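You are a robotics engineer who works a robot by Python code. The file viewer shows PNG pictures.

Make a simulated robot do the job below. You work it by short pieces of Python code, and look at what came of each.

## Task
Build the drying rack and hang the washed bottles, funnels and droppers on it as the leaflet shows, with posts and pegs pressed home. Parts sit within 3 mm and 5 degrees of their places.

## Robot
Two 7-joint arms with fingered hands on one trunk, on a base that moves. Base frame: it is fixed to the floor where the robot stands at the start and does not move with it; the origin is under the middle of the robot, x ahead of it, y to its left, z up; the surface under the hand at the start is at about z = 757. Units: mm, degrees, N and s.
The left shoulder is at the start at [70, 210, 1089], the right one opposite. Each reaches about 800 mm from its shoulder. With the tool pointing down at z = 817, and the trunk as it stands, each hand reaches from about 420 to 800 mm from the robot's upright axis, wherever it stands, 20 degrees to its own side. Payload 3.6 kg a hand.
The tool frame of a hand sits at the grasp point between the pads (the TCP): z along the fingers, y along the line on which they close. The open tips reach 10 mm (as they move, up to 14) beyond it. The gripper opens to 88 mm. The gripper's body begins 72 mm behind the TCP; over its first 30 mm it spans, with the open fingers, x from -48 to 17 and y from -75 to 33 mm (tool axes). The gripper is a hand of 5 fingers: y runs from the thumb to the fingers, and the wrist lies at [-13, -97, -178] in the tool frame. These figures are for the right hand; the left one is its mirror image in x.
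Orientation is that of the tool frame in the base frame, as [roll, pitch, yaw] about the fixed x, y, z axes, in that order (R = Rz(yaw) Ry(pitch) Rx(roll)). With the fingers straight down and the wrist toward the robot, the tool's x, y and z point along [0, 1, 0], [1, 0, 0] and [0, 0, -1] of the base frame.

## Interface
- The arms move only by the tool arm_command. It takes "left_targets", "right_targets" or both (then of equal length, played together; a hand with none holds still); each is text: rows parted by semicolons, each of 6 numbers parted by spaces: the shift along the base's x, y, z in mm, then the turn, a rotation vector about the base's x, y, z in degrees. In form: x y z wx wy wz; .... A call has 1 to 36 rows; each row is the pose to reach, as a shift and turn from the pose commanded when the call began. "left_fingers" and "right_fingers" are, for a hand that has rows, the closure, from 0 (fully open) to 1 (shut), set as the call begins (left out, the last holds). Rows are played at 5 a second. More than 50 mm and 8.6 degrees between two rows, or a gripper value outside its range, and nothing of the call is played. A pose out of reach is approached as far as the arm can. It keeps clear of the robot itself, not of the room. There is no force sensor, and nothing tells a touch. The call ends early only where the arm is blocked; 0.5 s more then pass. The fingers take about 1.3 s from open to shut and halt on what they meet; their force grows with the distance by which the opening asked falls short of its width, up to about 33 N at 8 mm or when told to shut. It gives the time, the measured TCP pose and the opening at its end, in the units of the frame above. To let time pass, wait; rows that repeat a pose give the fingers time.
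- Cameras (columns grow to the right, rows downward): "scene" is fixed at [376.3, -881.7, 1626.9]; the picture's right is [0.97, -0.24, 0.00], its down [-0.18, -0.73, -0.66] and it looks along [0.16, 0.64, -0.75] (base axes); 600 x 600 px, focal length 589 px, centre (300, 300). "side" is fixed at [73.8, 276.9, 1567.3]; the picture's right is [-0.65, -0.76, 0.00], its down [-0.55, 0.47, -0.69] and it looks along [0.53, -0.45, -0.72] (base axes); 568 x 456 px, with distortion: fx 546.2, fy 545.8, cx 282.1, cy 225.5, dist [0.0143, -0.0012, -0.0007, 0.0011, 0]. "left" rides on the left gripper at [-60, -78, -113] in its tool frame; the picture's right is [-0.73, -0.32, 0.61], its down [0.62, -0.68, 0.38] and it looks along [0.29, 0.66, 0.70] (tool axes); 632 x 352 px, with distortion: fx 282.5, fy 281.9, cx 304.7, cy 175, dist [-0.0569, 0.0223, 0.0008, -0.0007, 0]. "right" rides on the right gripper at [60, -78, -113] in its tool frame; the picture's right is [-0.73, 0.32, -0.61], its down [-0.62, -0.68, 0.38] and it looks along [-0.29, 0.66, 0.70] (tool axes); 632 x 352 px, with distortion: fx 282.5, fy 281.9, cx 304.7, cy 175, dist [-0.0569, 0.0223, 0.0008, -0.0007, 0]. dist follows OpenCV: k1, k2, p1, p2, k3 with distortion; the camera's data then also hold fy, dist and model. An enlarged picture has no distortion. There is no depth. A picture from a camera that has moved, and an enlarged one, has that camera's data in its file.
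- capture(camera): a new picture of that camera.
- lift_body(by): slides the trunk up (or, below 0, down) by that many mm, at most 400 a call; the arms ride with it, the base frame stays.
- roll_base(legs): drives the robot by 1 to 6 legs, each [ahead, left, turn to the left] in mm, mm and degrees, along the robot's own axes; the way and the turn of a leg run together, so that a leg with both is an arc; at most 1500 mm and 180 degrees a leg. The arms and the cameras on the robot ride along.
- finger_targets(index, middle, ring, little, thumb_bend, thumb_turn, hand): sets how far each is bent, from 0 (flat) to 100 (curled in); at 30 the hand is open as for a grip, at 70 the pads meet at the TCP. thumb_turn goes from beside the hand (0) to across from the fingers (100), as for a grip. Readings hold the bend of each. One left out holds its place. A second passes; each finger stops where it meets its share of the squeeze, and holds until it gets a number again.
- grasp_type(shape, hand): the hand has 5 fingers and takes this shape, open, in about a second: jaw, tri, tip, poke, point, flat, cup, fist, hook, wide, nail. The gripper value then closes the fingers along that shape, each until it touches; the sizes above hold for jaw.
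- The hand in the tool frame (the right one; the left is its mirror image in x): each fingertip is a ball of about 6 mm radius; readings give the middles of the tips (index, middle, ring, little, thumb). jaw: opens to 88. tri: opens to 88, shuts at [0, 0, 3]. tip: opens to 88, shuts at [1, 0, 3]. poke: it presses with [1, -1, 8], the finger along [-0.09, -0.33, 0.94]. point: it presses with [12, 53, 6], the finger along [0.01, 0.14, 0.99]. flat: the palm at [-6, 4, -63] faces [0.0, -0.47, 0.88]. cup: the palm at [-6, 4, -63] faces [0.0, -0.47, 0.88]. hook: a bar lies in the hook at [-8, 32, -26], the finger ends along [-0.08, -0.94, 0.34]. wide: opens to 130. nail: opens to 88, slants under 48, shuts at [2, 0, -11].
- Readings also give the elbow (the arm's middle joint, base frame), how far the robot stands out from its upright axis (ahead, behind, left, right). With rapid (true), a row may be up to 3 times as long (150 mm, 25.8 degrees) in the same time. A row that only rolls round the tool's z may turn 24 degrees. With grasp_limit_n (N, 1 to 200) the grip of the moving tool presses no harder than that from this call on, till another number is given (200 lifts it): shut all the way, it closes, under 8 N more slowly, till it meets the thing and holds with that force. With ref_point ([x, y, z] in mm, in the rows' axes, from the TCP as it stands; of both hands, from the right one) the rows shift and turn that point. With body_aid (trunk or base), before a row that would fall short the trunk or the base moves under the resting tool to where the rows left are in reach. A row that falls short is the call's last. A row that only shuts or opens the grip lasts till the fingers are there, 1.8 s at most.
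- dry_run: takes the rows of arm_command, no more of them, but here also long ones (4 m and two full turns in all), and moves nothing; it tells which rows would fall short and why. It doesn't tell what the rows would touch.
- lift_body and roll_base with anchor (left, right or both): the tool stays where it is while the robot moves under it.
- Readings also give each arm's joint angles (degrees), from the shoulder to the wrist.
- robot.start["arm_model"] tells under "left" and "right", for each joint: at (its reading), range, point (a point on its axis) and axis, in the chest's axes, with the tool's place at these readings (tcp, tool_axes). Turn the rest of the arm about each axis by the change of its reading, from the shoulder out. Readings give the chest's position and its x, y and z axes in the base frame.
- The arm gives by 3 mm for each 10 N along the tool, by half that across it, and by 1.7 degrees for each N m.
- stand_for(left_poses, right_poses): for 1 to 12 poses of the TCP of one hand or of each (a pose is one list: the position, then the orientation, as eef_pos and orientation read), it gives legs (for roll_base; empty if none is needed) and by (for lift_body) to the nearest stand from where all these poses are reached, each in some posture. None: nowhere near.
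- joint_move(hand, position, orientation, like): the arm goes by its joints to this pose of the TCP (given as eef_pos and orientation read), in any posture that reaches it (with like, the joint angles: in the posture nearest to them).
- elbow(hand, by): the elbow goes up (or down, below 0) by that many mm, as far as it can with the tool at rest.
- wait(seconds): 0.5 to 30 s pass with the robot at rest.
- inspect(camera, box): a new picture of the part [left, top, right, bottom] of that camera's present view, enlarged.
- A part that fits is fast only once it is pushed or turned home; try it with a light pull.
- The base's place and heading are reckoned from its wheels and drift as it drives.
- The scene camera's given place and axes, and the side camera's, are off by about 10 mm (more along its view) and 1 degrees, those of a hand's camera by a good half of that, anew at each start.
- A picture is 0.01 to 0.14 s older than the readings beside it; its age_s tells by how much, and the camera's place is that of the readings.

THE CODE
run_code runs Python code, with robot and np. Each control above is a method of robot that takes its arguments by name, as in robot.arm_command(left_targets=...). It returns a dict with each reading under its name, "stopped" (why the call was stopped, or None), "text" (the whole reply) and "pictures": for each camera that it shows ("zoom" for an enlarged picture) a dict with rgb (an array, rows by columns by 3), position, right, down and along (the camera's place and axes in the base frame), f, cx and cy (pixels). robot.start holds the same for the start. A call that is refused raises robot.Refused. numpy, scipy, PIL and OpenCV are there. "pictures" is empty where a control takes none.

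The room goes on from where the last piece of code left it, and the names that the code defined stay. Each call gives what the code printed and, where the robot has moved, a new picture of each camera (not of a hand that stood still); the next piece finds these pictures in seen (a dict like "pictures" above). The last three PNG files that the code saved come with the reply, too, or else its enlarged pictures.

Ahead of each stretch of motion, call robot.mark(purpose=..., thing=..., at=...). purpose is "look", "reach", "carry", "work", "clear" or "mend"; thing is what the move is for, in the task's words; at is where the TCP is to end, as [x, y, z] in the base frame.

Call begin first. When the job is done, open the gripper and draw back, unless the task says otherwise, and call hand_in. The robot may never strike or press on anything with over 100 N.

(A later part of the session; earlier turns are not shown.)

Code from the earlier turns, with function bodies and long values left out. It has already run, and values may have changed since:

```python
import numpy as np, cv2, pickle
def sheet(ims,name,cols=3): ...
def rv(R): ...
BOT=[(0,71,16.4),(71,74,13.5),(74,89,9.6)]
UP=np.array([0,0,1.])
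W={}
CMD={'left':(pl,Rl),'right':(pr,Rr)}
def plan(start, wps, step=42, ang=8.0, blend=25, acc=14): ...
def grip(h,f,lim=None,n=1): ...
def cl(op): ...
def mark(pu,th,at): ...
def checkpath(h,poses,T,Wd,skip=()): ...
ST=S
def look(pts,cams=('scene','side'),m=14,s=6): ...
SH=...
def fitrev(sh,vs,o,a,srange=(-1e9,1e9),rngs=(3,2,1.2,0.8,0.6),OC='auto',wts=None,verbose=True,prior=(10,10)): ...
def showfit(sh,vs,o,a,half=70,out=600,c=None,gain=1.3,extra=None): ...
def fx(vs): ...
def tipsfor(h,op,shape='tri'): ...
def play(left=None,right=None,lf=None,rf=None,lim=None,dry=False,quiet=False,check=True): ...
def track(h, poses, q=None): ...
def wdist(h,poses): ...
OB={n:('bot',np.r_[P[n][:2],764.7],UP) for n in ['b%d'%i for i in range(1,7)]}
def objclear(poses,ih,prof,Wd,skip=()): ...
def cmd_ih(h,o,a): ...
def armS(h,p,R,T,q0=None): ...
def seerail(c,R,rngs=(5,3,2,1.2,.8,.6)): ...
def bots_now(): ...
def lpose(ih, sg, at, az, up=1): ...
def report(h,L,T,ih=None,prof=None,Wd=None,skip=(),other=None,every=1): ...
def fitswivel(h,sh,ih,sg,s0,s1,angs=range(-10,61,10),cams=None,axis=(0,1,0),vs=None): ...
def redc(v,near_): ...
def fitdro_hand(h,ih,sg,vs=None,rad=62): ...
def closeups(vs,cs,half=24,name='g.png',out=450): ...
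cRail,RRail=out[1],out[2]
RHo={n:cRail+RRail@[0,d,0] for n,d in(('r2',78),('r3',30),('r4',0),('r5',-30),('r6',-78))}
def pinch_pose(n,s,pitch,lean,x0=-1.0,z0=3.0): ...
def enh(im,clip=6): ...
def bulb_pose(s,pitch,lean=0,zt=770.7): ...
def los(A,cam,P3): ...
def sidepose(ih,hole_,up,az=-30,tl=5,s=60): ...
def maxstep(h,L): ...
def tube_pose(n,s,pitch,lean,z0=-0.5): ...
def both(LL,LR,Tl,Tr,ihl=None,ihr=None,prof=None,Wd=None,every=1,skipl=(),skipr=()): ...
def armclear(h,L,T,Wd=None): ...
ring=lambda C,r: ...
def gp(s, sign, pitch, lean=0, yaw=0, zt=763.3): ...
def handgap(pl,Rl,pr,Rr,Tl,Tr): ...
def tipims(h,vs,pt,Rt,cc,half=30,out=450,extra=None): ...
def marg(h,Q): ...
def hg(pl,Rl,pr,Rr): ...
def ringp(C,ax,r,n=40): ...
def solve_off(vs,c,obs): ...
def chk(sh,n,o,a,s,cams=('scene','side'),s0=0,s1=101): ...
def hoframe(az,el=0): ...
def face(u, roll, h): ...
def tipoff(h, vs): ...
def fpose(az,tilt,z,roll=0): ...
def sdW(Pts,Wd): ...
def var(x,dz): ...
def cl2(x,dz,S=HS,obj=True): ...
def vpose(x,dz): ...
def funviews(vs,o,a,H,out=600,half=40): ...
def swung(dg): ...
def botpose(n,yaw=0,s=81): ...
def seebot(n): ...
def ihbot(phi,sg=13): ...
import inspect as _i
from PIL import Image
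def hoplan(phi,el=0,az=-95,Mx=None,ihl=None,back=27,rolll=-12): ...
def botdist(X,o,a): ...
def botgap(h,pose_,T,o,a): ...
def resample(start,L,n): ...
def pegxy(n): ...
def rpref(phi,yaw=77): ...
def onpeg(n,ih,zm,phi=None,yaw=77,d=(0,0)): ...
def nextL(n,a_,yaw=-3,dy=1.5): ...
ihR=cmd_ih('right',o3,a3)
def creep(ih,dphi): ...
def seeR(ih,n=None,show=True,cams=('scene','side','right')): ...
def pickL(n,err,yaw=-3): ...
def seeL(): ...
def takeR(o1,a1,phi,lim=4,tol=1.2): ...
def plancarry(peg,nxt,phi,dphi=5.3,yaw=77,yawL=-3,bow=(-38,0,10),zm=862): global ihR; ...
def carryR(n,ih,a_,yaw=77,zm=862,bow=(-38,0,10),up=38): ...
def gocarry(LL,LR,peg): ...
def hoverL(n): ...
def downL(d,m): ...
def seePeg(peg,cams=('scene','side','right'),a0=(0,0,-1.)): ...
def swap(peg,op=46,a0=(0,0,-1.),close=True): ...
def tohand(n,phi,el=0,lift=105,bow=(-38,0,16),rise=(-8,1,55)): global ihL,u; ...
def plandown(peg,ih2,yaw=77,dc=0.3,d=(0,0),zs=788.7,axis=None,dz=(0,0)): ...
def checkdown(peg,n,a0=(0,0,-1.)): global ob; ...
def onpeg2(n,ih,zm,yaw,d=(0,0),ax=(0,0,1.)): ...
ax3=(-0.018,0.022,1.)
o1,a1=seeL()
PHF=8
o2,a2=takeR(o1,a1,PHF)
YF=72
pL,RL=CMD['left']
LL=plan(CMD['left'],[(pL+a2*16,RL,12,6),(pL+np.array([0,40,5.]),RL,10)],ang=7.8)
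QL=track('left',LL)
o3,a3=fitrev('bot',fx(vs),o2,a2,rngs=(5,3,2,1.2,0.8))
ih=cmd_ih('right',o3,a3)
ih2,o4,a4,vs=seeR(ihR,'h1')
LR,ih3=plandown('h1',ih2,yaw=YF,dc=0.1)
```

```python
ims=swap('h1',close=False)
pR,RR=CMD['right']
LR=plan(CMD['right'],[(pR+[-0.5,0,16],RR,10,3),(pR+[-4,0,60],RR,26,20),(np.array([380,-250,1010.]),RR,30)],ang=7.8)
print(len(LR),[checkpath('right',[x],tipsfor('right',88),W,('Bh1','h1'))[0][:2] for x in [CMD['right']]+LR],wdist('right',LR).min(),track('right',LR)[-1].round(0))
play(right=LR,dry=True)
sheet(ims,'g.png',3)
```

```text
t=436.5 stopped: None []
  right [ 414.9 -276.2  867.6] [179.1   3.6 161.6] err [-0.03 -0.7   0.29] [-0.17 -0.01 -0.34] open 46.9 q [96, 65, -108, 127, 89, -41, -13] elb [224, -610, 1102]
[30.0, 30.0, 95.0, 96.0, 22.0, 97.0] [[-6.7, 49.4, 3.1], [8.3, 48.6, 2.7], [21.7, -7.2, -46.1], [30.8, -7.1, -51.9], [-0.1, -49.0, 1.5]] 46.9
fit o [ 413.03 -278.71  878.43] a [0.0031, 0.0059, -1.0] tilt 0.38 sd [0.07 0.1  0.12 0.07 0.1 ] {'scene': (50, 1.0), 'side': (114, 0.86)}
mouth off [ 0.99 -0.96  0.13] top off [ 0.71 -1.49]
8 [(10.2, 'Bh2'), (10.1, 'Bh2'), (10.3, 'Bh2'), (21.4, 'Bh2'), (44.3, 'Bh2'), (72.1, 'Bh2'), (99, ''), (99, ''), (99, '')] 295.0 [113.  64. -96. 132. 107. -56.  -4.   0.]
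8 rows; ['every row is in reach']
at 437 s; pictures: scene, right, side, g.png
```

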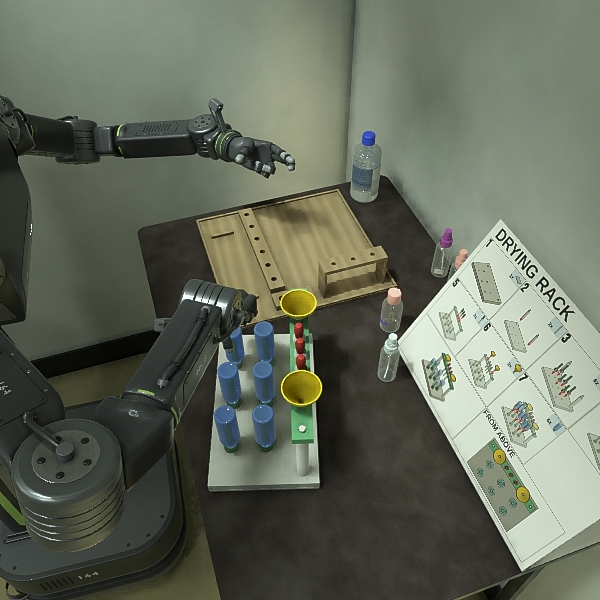

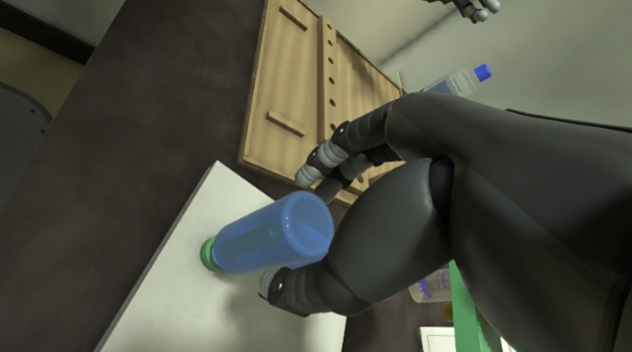

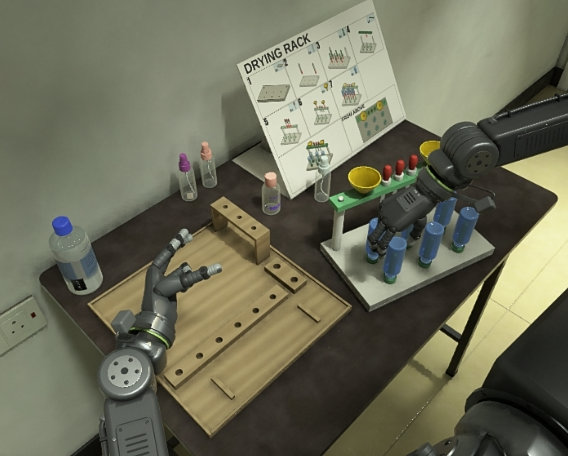

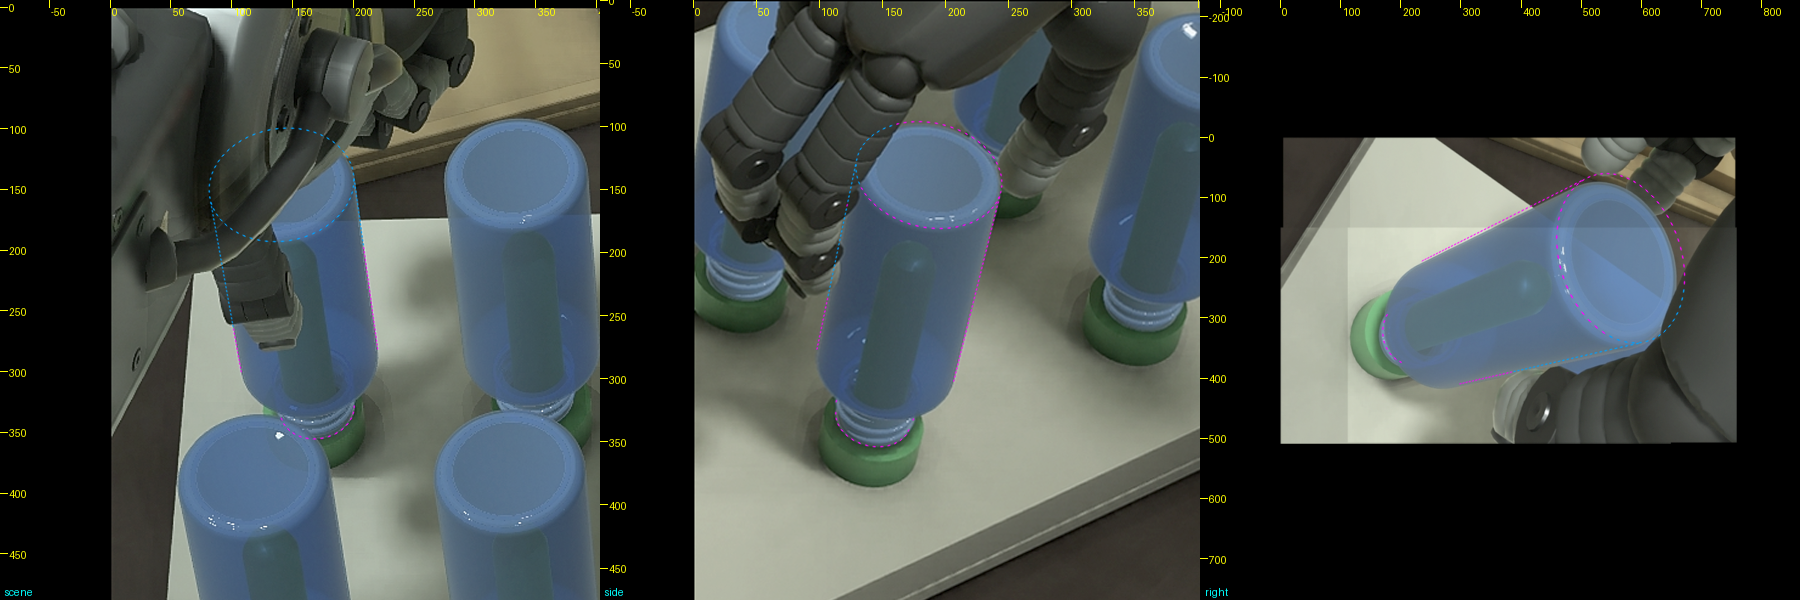

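```python
def segd(A,c,p):
    d=p-c; t=np.clip((A[:,:3]-c)@d/(d@d),0,1); return (np.linalg.norm(A[:,:3]-c-np.outer(t,d),axis=1)-A[:,3]).min()
cs={'scene':np.array([376.3,-881.7,1626.9]),'side':np.array([73.8,276.9,1567.3])}
pts={**{k:np.r_[pegxy(k),850] for k in ['h1','h2','h3','h4','h5','h6']},'f2':np.array([519,-312,935.]),'d':np.array([503.6,-379.8,920]),'f6':np.array([488,-448,935.])}
for e in ([380,-250,1010],[360,-300,1020],[350,-350,1020],[340,-400,1020],[330,-440,1010],[330,-330,990],[380,-330,1060]):
    L=plan(CMD['right'],[(pR+[-0.5,0,16],RR,10,3),(pR+[-4,0,60],RR,26,20),(np.array(e,float),RR,34)],ang=7.8)
    Q=track('right',L); A=np.array(armS('right',*L[-1],tipsfor('right',88),Q[-1][:7])[0])
    print(e,len(L),wdist('right',L).min(),Q[-1].round(0),{c:[k for k,p in pts.items() if segd(A,cs[c],p)<15] for c in cs})
```

```text
[380, -250, 1010] 8 295.0 [113.  64. -96. 132. 107. -56.  -4.   0.] {'scene': [], 'side': ['h6', 'd', 'f6']}
[360, -300, 1020] 9 285.0 [115.  75. -94. 135. 113. -61. -13.   0.] {'scene': [], 'side': ['f6']}
[350, -350, 1020] 9 289.0 [115.  85. -94. 134. 118. -67. -23.   0.] {'scene': [], 'side': ['h6']}
[340, -400, 1020] 10 295.0 [115.  93. -93. 131. 122. -74. -33.   0.] {'scene': [], 'side': []}
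[330, -440, 1010] 11 297.0 [114. 100. -93. 128. 123. -78. -41.   0.] {'scene': [], 'side': []}
[330, -330, 990] 9 255.0 [113.  86. -96. 141. 112. -62. -19.   0.] {'scene': [], 'side': ['h3', 'h6']}
[380, -330, 1060] 10 310.0 [118.  75. -92. 126. 120. -69. -20.   0.] {'scene': [], 'side': ['f6']}
at 437 s; pictures: none, as the robot has not moved
```

```python
LR=plan(CMD['right'],[(pR+[-0.5,0,16],RR,10,3),(pR+[-4,0,66],RR,26,20),(np.array([342,-392,1012.]),RR,34)],ang=7.8)
print([checkpath('right',[x],tipsfor('right',88),W,('Bh1','h1'))[0][:2] for x in LR])
mark('clear','bottle',LR[-1][0])
play(right=LR,rf=0)
ims=[]
for k in ['h1','h2','h3','h4','h5','h6']:
    print(k,end=' '); ims+=seePeg(k,cams=('scene','side'),a0=-np.array(ax3) if k=='h3' else (0,0,-1.))
sheet([im.resize((400,400)) for im in ims],'g.png',4)
```

```text
[(10.1, 'Bh2'), (10.4, 'Bh2'), (21.5, 'Bh2'), (41.9, 'Bh2'), (58.5, 'Bh2'), (76.0, 'Bh2'), (96.3, 'Bh3'), (99, ''), (99, ''), (99, '')]
t=439.0 stopped: None []
  right [ 341.1 -391.7 1013.2] [179.    3.6 161.6] err [-0.9  0.3  1.2] [-0.08 -0.04 -0.34] open 85.7 q [110, 93, -90, 133, 119, -71, -32] elb [82, -649, 1106]
h1 fit o [ 413.13 -279.1   877.78] a [0.0011, 0.013, -0.9999] tilt 0.75 sd [0.04 0.05 0.07 0.05 0.08] {'scene': (151, 0.93), 'side': (156, 0.81)}
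mouth off [ 0.91 -0.72 -0.52] top off [ 0.81 -1.88]
h2 fit o [ 393.42 -355.22  878.35] a [0.0027, -0.0019, -1.0] tilt 0.19 sd [0.03 0.05 0.06 0.04 0.06] {'scene': (154, 0.9), 'side': (151, 0.85)}
mouth off [-0.79 -0.19  0.05] top off [-1.03 -0.02]
h3 fit o [ 375.9  -431.82  878.46] a [0.015, -0.0198, -0.9997] tilt 1.43 sd [0.03 0.06 0.07 0.04 0.07] {'scene': (147, 0.91), 'side': (165, 0.81)}
mouth off [ 0.68 -0.41  0.19] top off [-0.65  1.36]
h4 fit o [ 464.91 -288.88  877.52] a [0.0012, 0.0047, -1.0] tilt 0.28 sd [0.04 0.05 0.06 0.05 0.07] {'scene': (149, 0.95), 'side': (161, 0.87)}
mouth off [-0.95  1.04 -0.78] top off [-1.05  0.62]
h5 fit o [ 446.53 -368.05  878.31] a [0.011, 0.0034, -0.9999] tilt 0.66 sd [0.04 0.05 0.07 0.05 0.09] {'scene': (151, 0.9), 'side': (159, 0.8)}
mouth off [-0.58 -0.22  0.02] top off [-1.56 -0.52]
h6 fit o [ 430.68 -445.51  877.55] a [0.0001, 0.0046, -1.0] tilt 0.27 sd [0.03 0.06 0.07 0.05 0.09] {'scene': (138, 0.97), 'side': (153, 0.9)}
mouth off [ 0.45  0.37 -0.75] top off [ 0.44 -0.04]
Traceback (most recent call last):
  File "code222", line 8, in <module>
    sheet([im.resize((400,400)) for im in ims],'g.png',4)
           ~~~~~~~~~^^^^^^^^^^^
ValueError: cannot resize an array that references or is referenced
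by another array in this way.
Use the np.resize function or refcheck=False
at 439 s; pictures: scene, right, side, 2516_zoom.png, 2517_zoom.png, 2518_zoom.png
```

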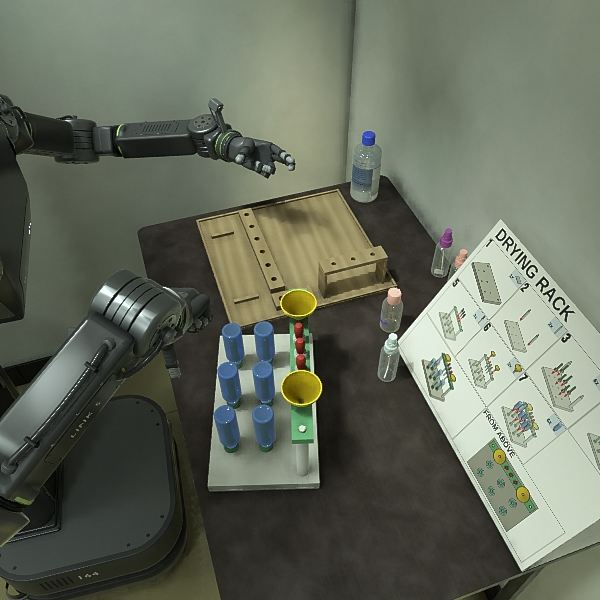

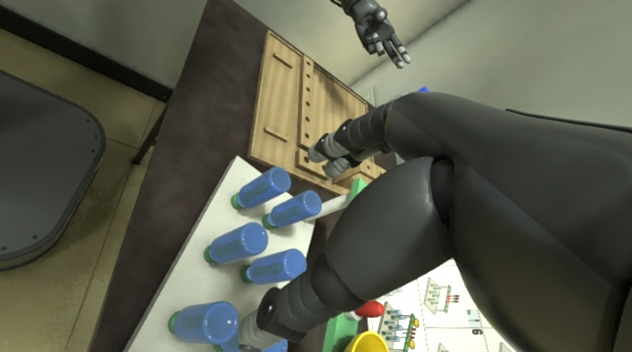

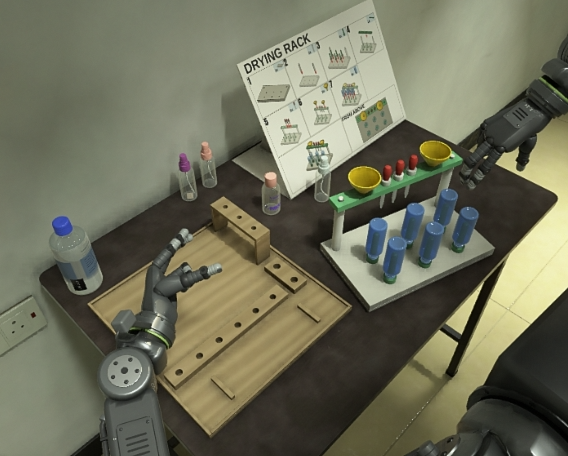

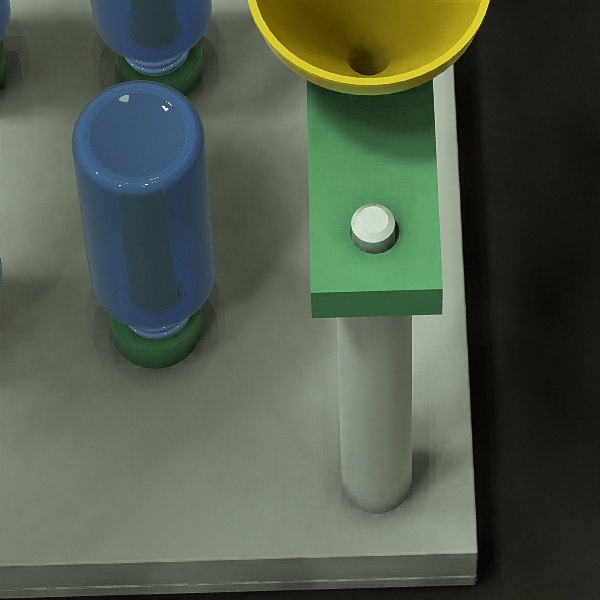

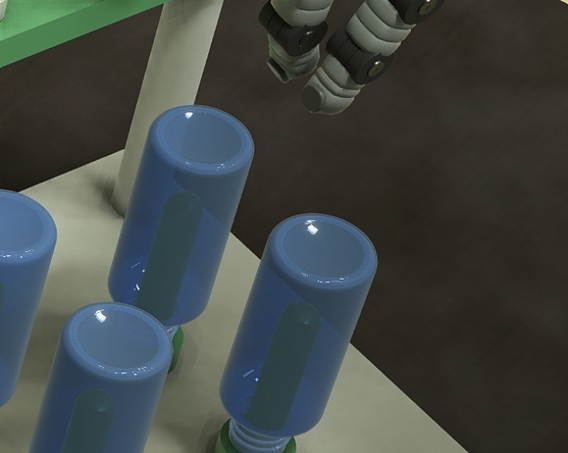

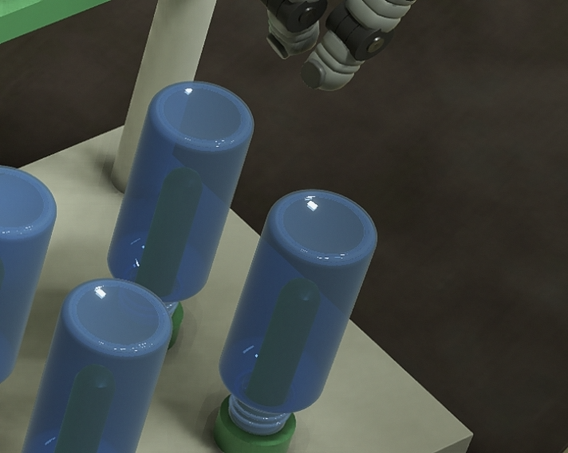

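```python
print({k:OB[k] for k in OB if k.startswith('d') or k.startswith('P')})
print(RHo)
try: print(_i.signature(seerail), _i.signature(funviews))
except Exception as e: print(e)
a=robot.inspect(camera='side',box=[310,120,510,320])['pictures']['zoom']['rgb']
b=robot.inspect(camera='scene',box=[190,280,400,500])['pictures']['zoom']['rgb']
c=robot.inspect(camera='scene',box=[410,330,570,540])['pictures']['zoom']['rgb']
d=robot.inspect(camera='side',box=[290,70,400,180])['pictures']['zoom']['rgb']
big=Image.new('RGB',(1400,1400))
for im,xy in zip((a,b,c,d),((0,0),(700,0),(0,700),(700,700))):
    I=Image.fromarray(im); s=700/max(I.size); big.paste(I.resize((int(I.size[0]*s),int(I.size[1]*s)),Image.LANCZOS),xy)
big.save('final.png')
s0=robot.start['pictures']; n1=robot.capture(camera='scene')['pictures']['scene']['rgb']; n2=robot.capture(camera='side')['pictures']['side']['rgb']
big=Image.new('RGB',(1200,1060))
big.paste(Image.fromarray(s0['scene']['rgb']),(0,0)); big.paste(Image.fromarray(n1),(600,0)); big.paste(Image.fromarray(s0['side']['rgb']),(0,600)); big.paste(Image.fromarray(n2),(600,600)); big.save('cmp.png')
```

```text
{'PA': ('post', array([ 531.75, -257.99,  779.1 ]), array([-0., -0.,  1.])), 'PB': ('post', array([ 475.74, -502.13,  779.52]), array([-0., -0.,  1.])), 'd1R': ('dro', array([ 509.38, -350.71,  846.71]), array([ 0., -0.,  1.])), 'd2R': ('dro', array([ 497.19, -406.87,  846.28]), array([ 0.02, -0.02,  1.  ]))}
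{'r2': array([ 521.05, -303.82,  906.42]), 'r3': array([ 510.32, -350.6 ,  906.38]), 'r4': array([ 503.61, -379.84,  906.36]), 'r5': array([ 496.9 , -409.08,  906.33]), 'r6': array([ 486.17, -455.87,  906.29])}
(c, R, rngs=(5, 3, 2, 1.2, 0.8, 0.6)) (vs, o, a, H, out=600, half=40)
at 439 s; pictures: final.png, cmp.png
```

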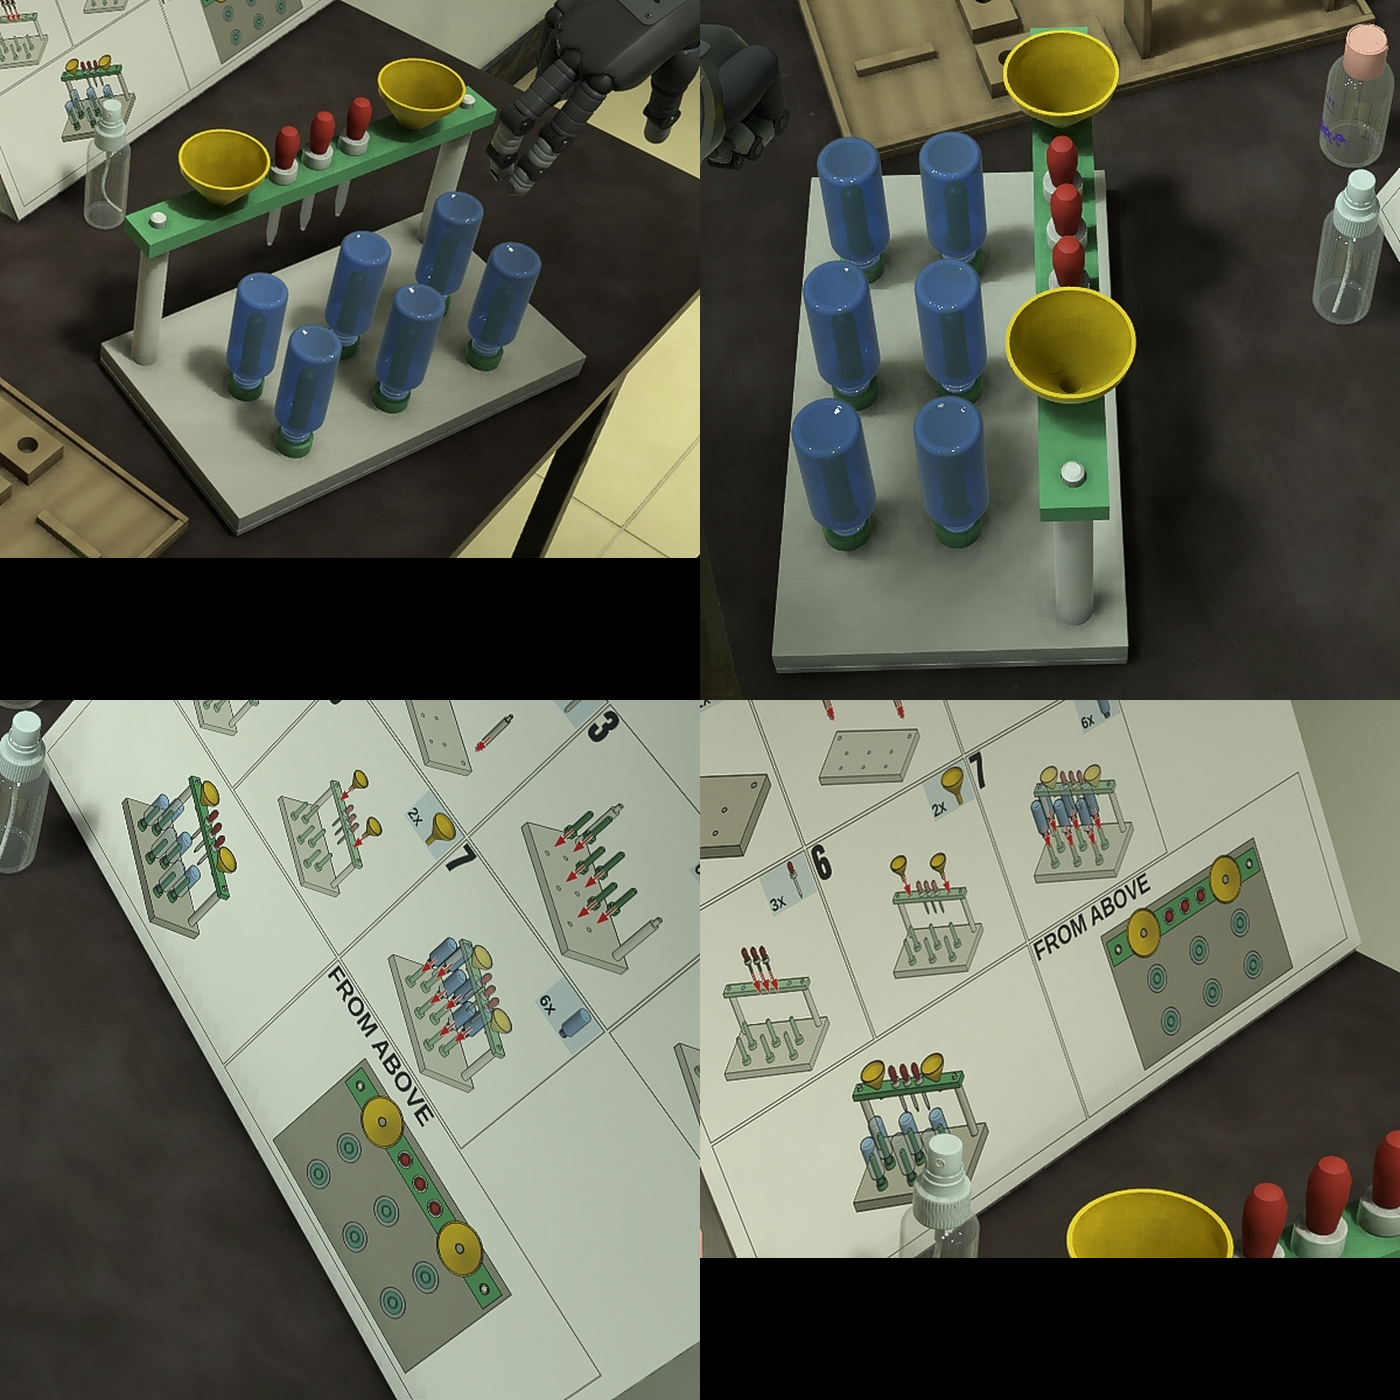

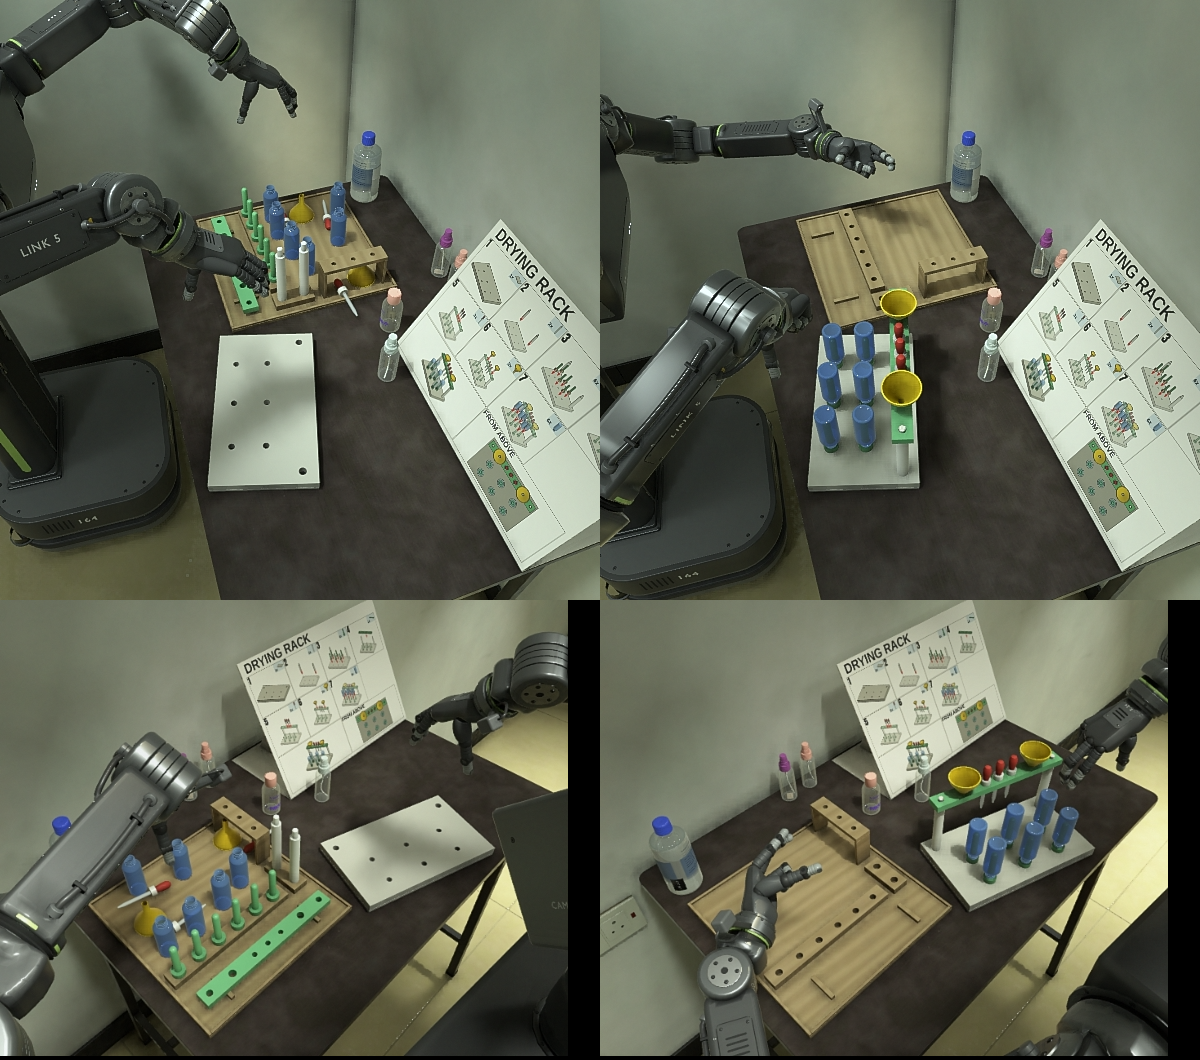

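```python
print(SH['dro'],SH['fun3'] if 'fun3' in SH else SH['fun'])
try:
    r_=seerail(cRail,RRail); 
    for x in r_:
        if isinstance(x,np.ndarray) and x.shape==(3,): print('rail moved',x-cRail)
        if isinstance(x,np.ndarray) and x.shape==(3,3): print('rail turned',rv(x@RRail.T))
except Exception as e: print('rail',e)
ims=[]
for k in ('r3','r4','r5'):
    o0=RHo[k]-[0,0,59.9]; vs=look([o0,o0+[0,0,100]],('scene','side'),m=14)
    oo,aa=fitrev('dro',vs,o0,UP.astype(float),rngs=(2.5,1.5,1,0.7)); print(k,'collar off',oo+aa*59.9-RHo[k]); ims+=showfit('dro',vs,oo,aa,half=60,out=450)
sheet(ims,'g.png',3)
print(W['Fr2'] if not isinstance(W['Fr2'],list) else W['Fr2'][:2]); print(W['Fr6'] if not isinstance(W['Fr6'],list) else W['Fr6'][:2])
```

```text
{'segs': [(0, 12, 1.5, 3.5), (12, 60, 3.5, 3.5), (60, 70, 9.5, 9.5), (71, 86, 6.0, 7.7)], 'rims': [(60, 9.5, -1), (70, 9.5, 1), (0, 1.5, -1)]} {'segs': [(9, 31, 25.8, 9.3)], 'rims': [(0, 28.2, -1)]}
rail c [ 503.88 -379.84  906.34] rpy [  0.05  -0.06 -12.8 ] {'scene': (225, 0.89), 'side': (363, 0.96)}
PA hole bottom - post top [  0.02   0.51 -18.25]
PB hole bottom - post top [  0.49   0.44 -18.48]
rail moved [ 0.27 -0.   -0.02]
rail turned [0.01 0.03 0.12]
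fit o [ 510.11 -351.44  846.27] a [-0.0055, 0.0084, 0.9999] tilt 0.58 sd [0.07 0.1  0.09 0.07 0.1 ] {'scene': (85, 0.81), 'side': (122, 0.73)}
r3 collar off [-0.54 -0.34 -0.22]
fit o [ 503.54 -377.59  846.31] a [0.015, -0.0224, 0.9996] tilt 1.55 sd [0.1  0.14 0.08 0.09 0.13] {'scene': (73, 0.75), 'side': (126, 0.84)}
r4 collar off [ 0.83  0.91 -0.17]
fit o [ 497.34 -406.96  846.16] a [0.0133, -0.0215, 0.9997] tilt 1.45 sd [0.12 0.19 0.11 0.1  0.15] {'scene': (52, 0.73), 'side': (124, 0.85)}
r5 collar off [ 1.23  0.83 -0.29]
[(<function sd_cyl at 0x7f58e9527ce0>, (array([ 521.05, -303.82,  940.42]), array([ 521.05, -303.82,  936.42]), 28.2)), (<function sd_cyl at 0x7f58e9527ce0>, (array([ 521.05, -303.82,  936.42]), array([ 521.05, -303.82,  932.42]), 25.5))]
[(<function sd_cyl at 0x7f58e9527ce0>, (array([ 486.17, -455.87,  940.29]), array([ 486.17, -455.87,  936.29]), 28.2)), (<function sd_cyl at 0x7f58e9527ce0>, (array([ 486.17, -455.87,  936.29]), array([ 486.17, -455.87,  932.29]), 25.5))]
at 439 s; pictures: a.png, g.png
```

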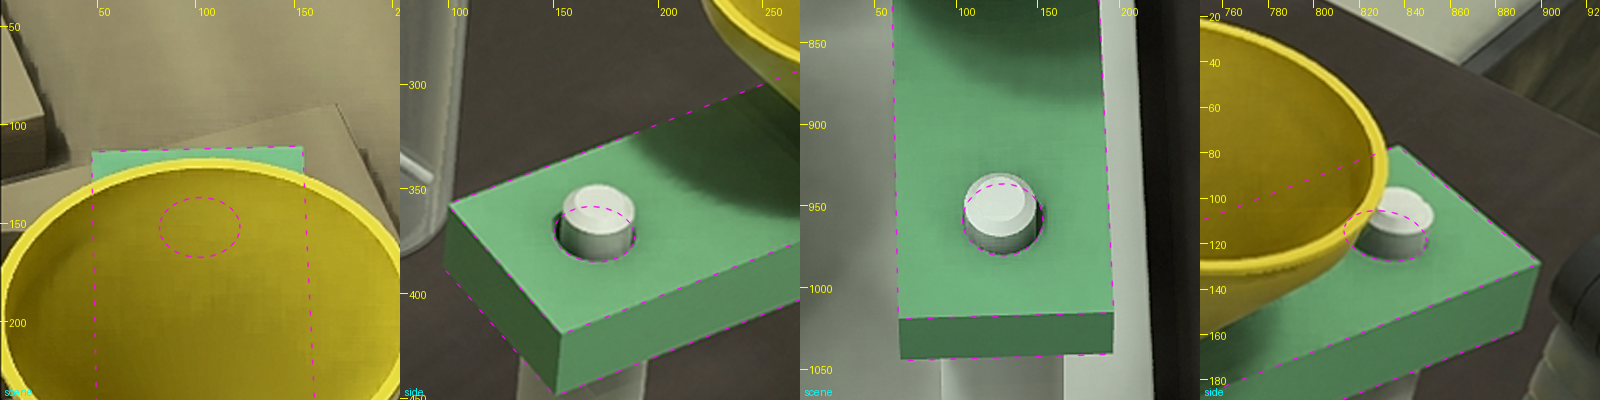

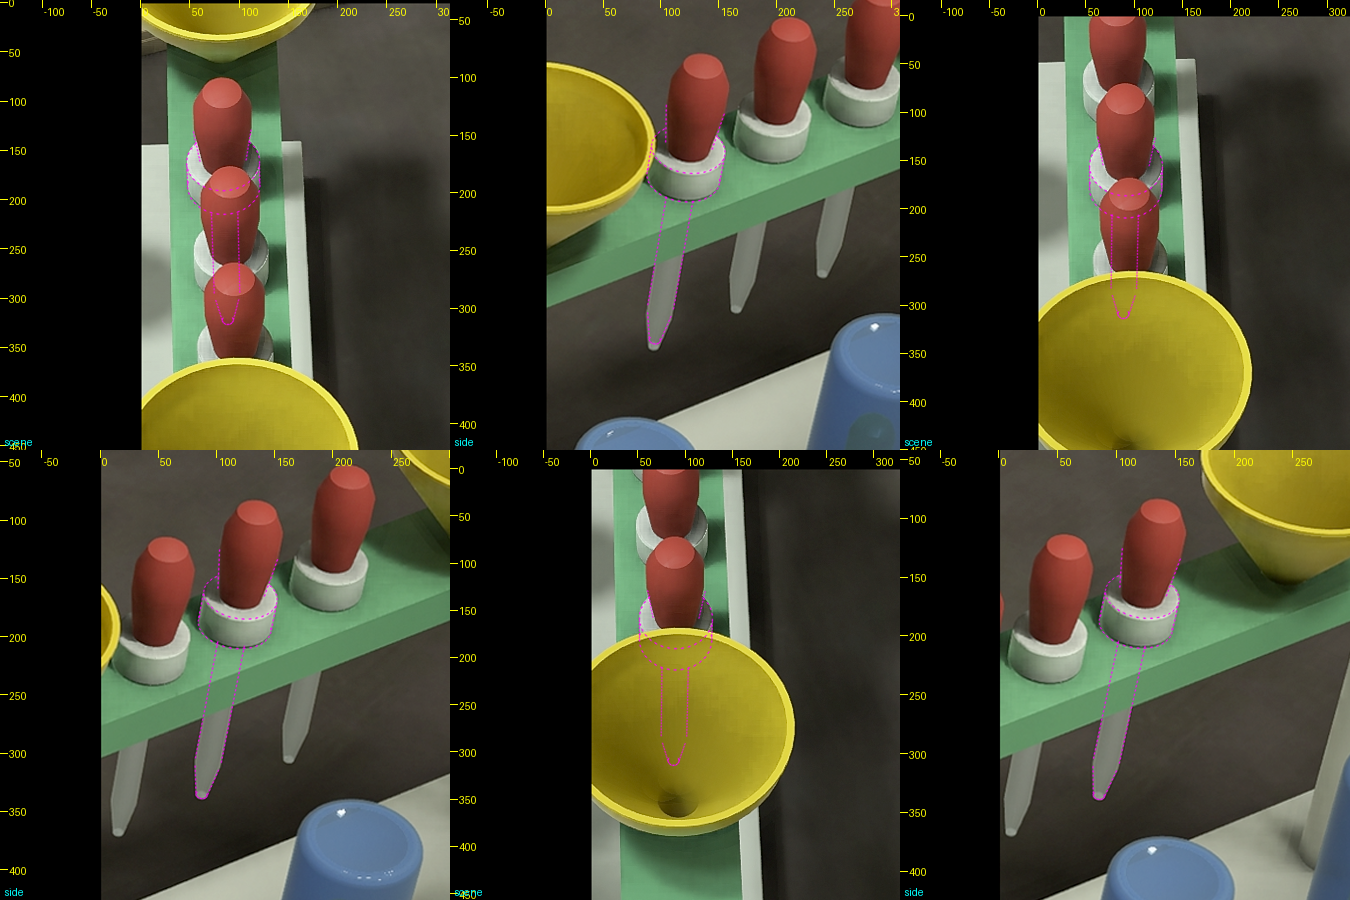

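```python
ims=[]
for k in ('r2','r6'):
    o0=RHo[k]+[0,0,34]; vs=look([o0+[25,25,0],o0-[25,25,0],RHo[k]],('scene','side'),m=16)
    oo,aa=fitrev('fun3',vs,o0,np.array([0,0,-1.]),rngs=(2.5,1.5,1,0.7)); print(k,'rim off',oo-o0,'at hole',oo+aa*34-RHo[k]); ims+=showfit('fun3',vs,oo,aa,half=45,out=450)
sheet(ims,'g.png',4); print(ST['left_opening'],ST['right_opening'])
```

```text
fit o [ 520.98 -303.3   941.05] a [0.0111, -0.0148, -0.9998] tilt 1.06 sd [0.04 0.04 0.04 0.12 0.12] {'scene': (124, 0.77), 'side': (126, 0.87)}
r2 rim off [-0.07  0.52  0.63] at hole [0.31 0.01 0.63]
fit o [ 486.75 -456.63  940.68] a [0.0026, 0.0072, -1.0] tilt 0.44 sd [0.06 0.05 0.05 0.14 0.12] {'scene': (83, 0.52), 'side': (125, 0.91)}
r6 rim off [ 0.58 -0.76  0.39] at hole [ 0.67 -0.52  0.39]
85.1 85.7
at 439 s; pictures: g.png
```

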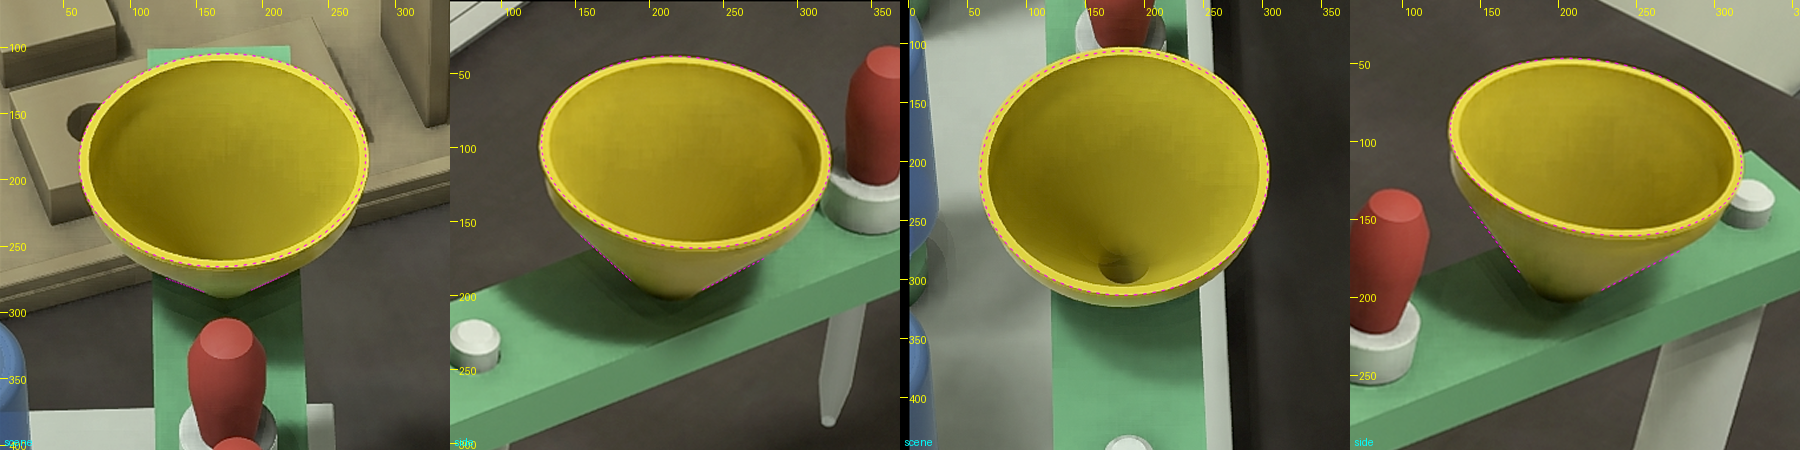

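Request:
hand_in()

```text
Handed in.
```

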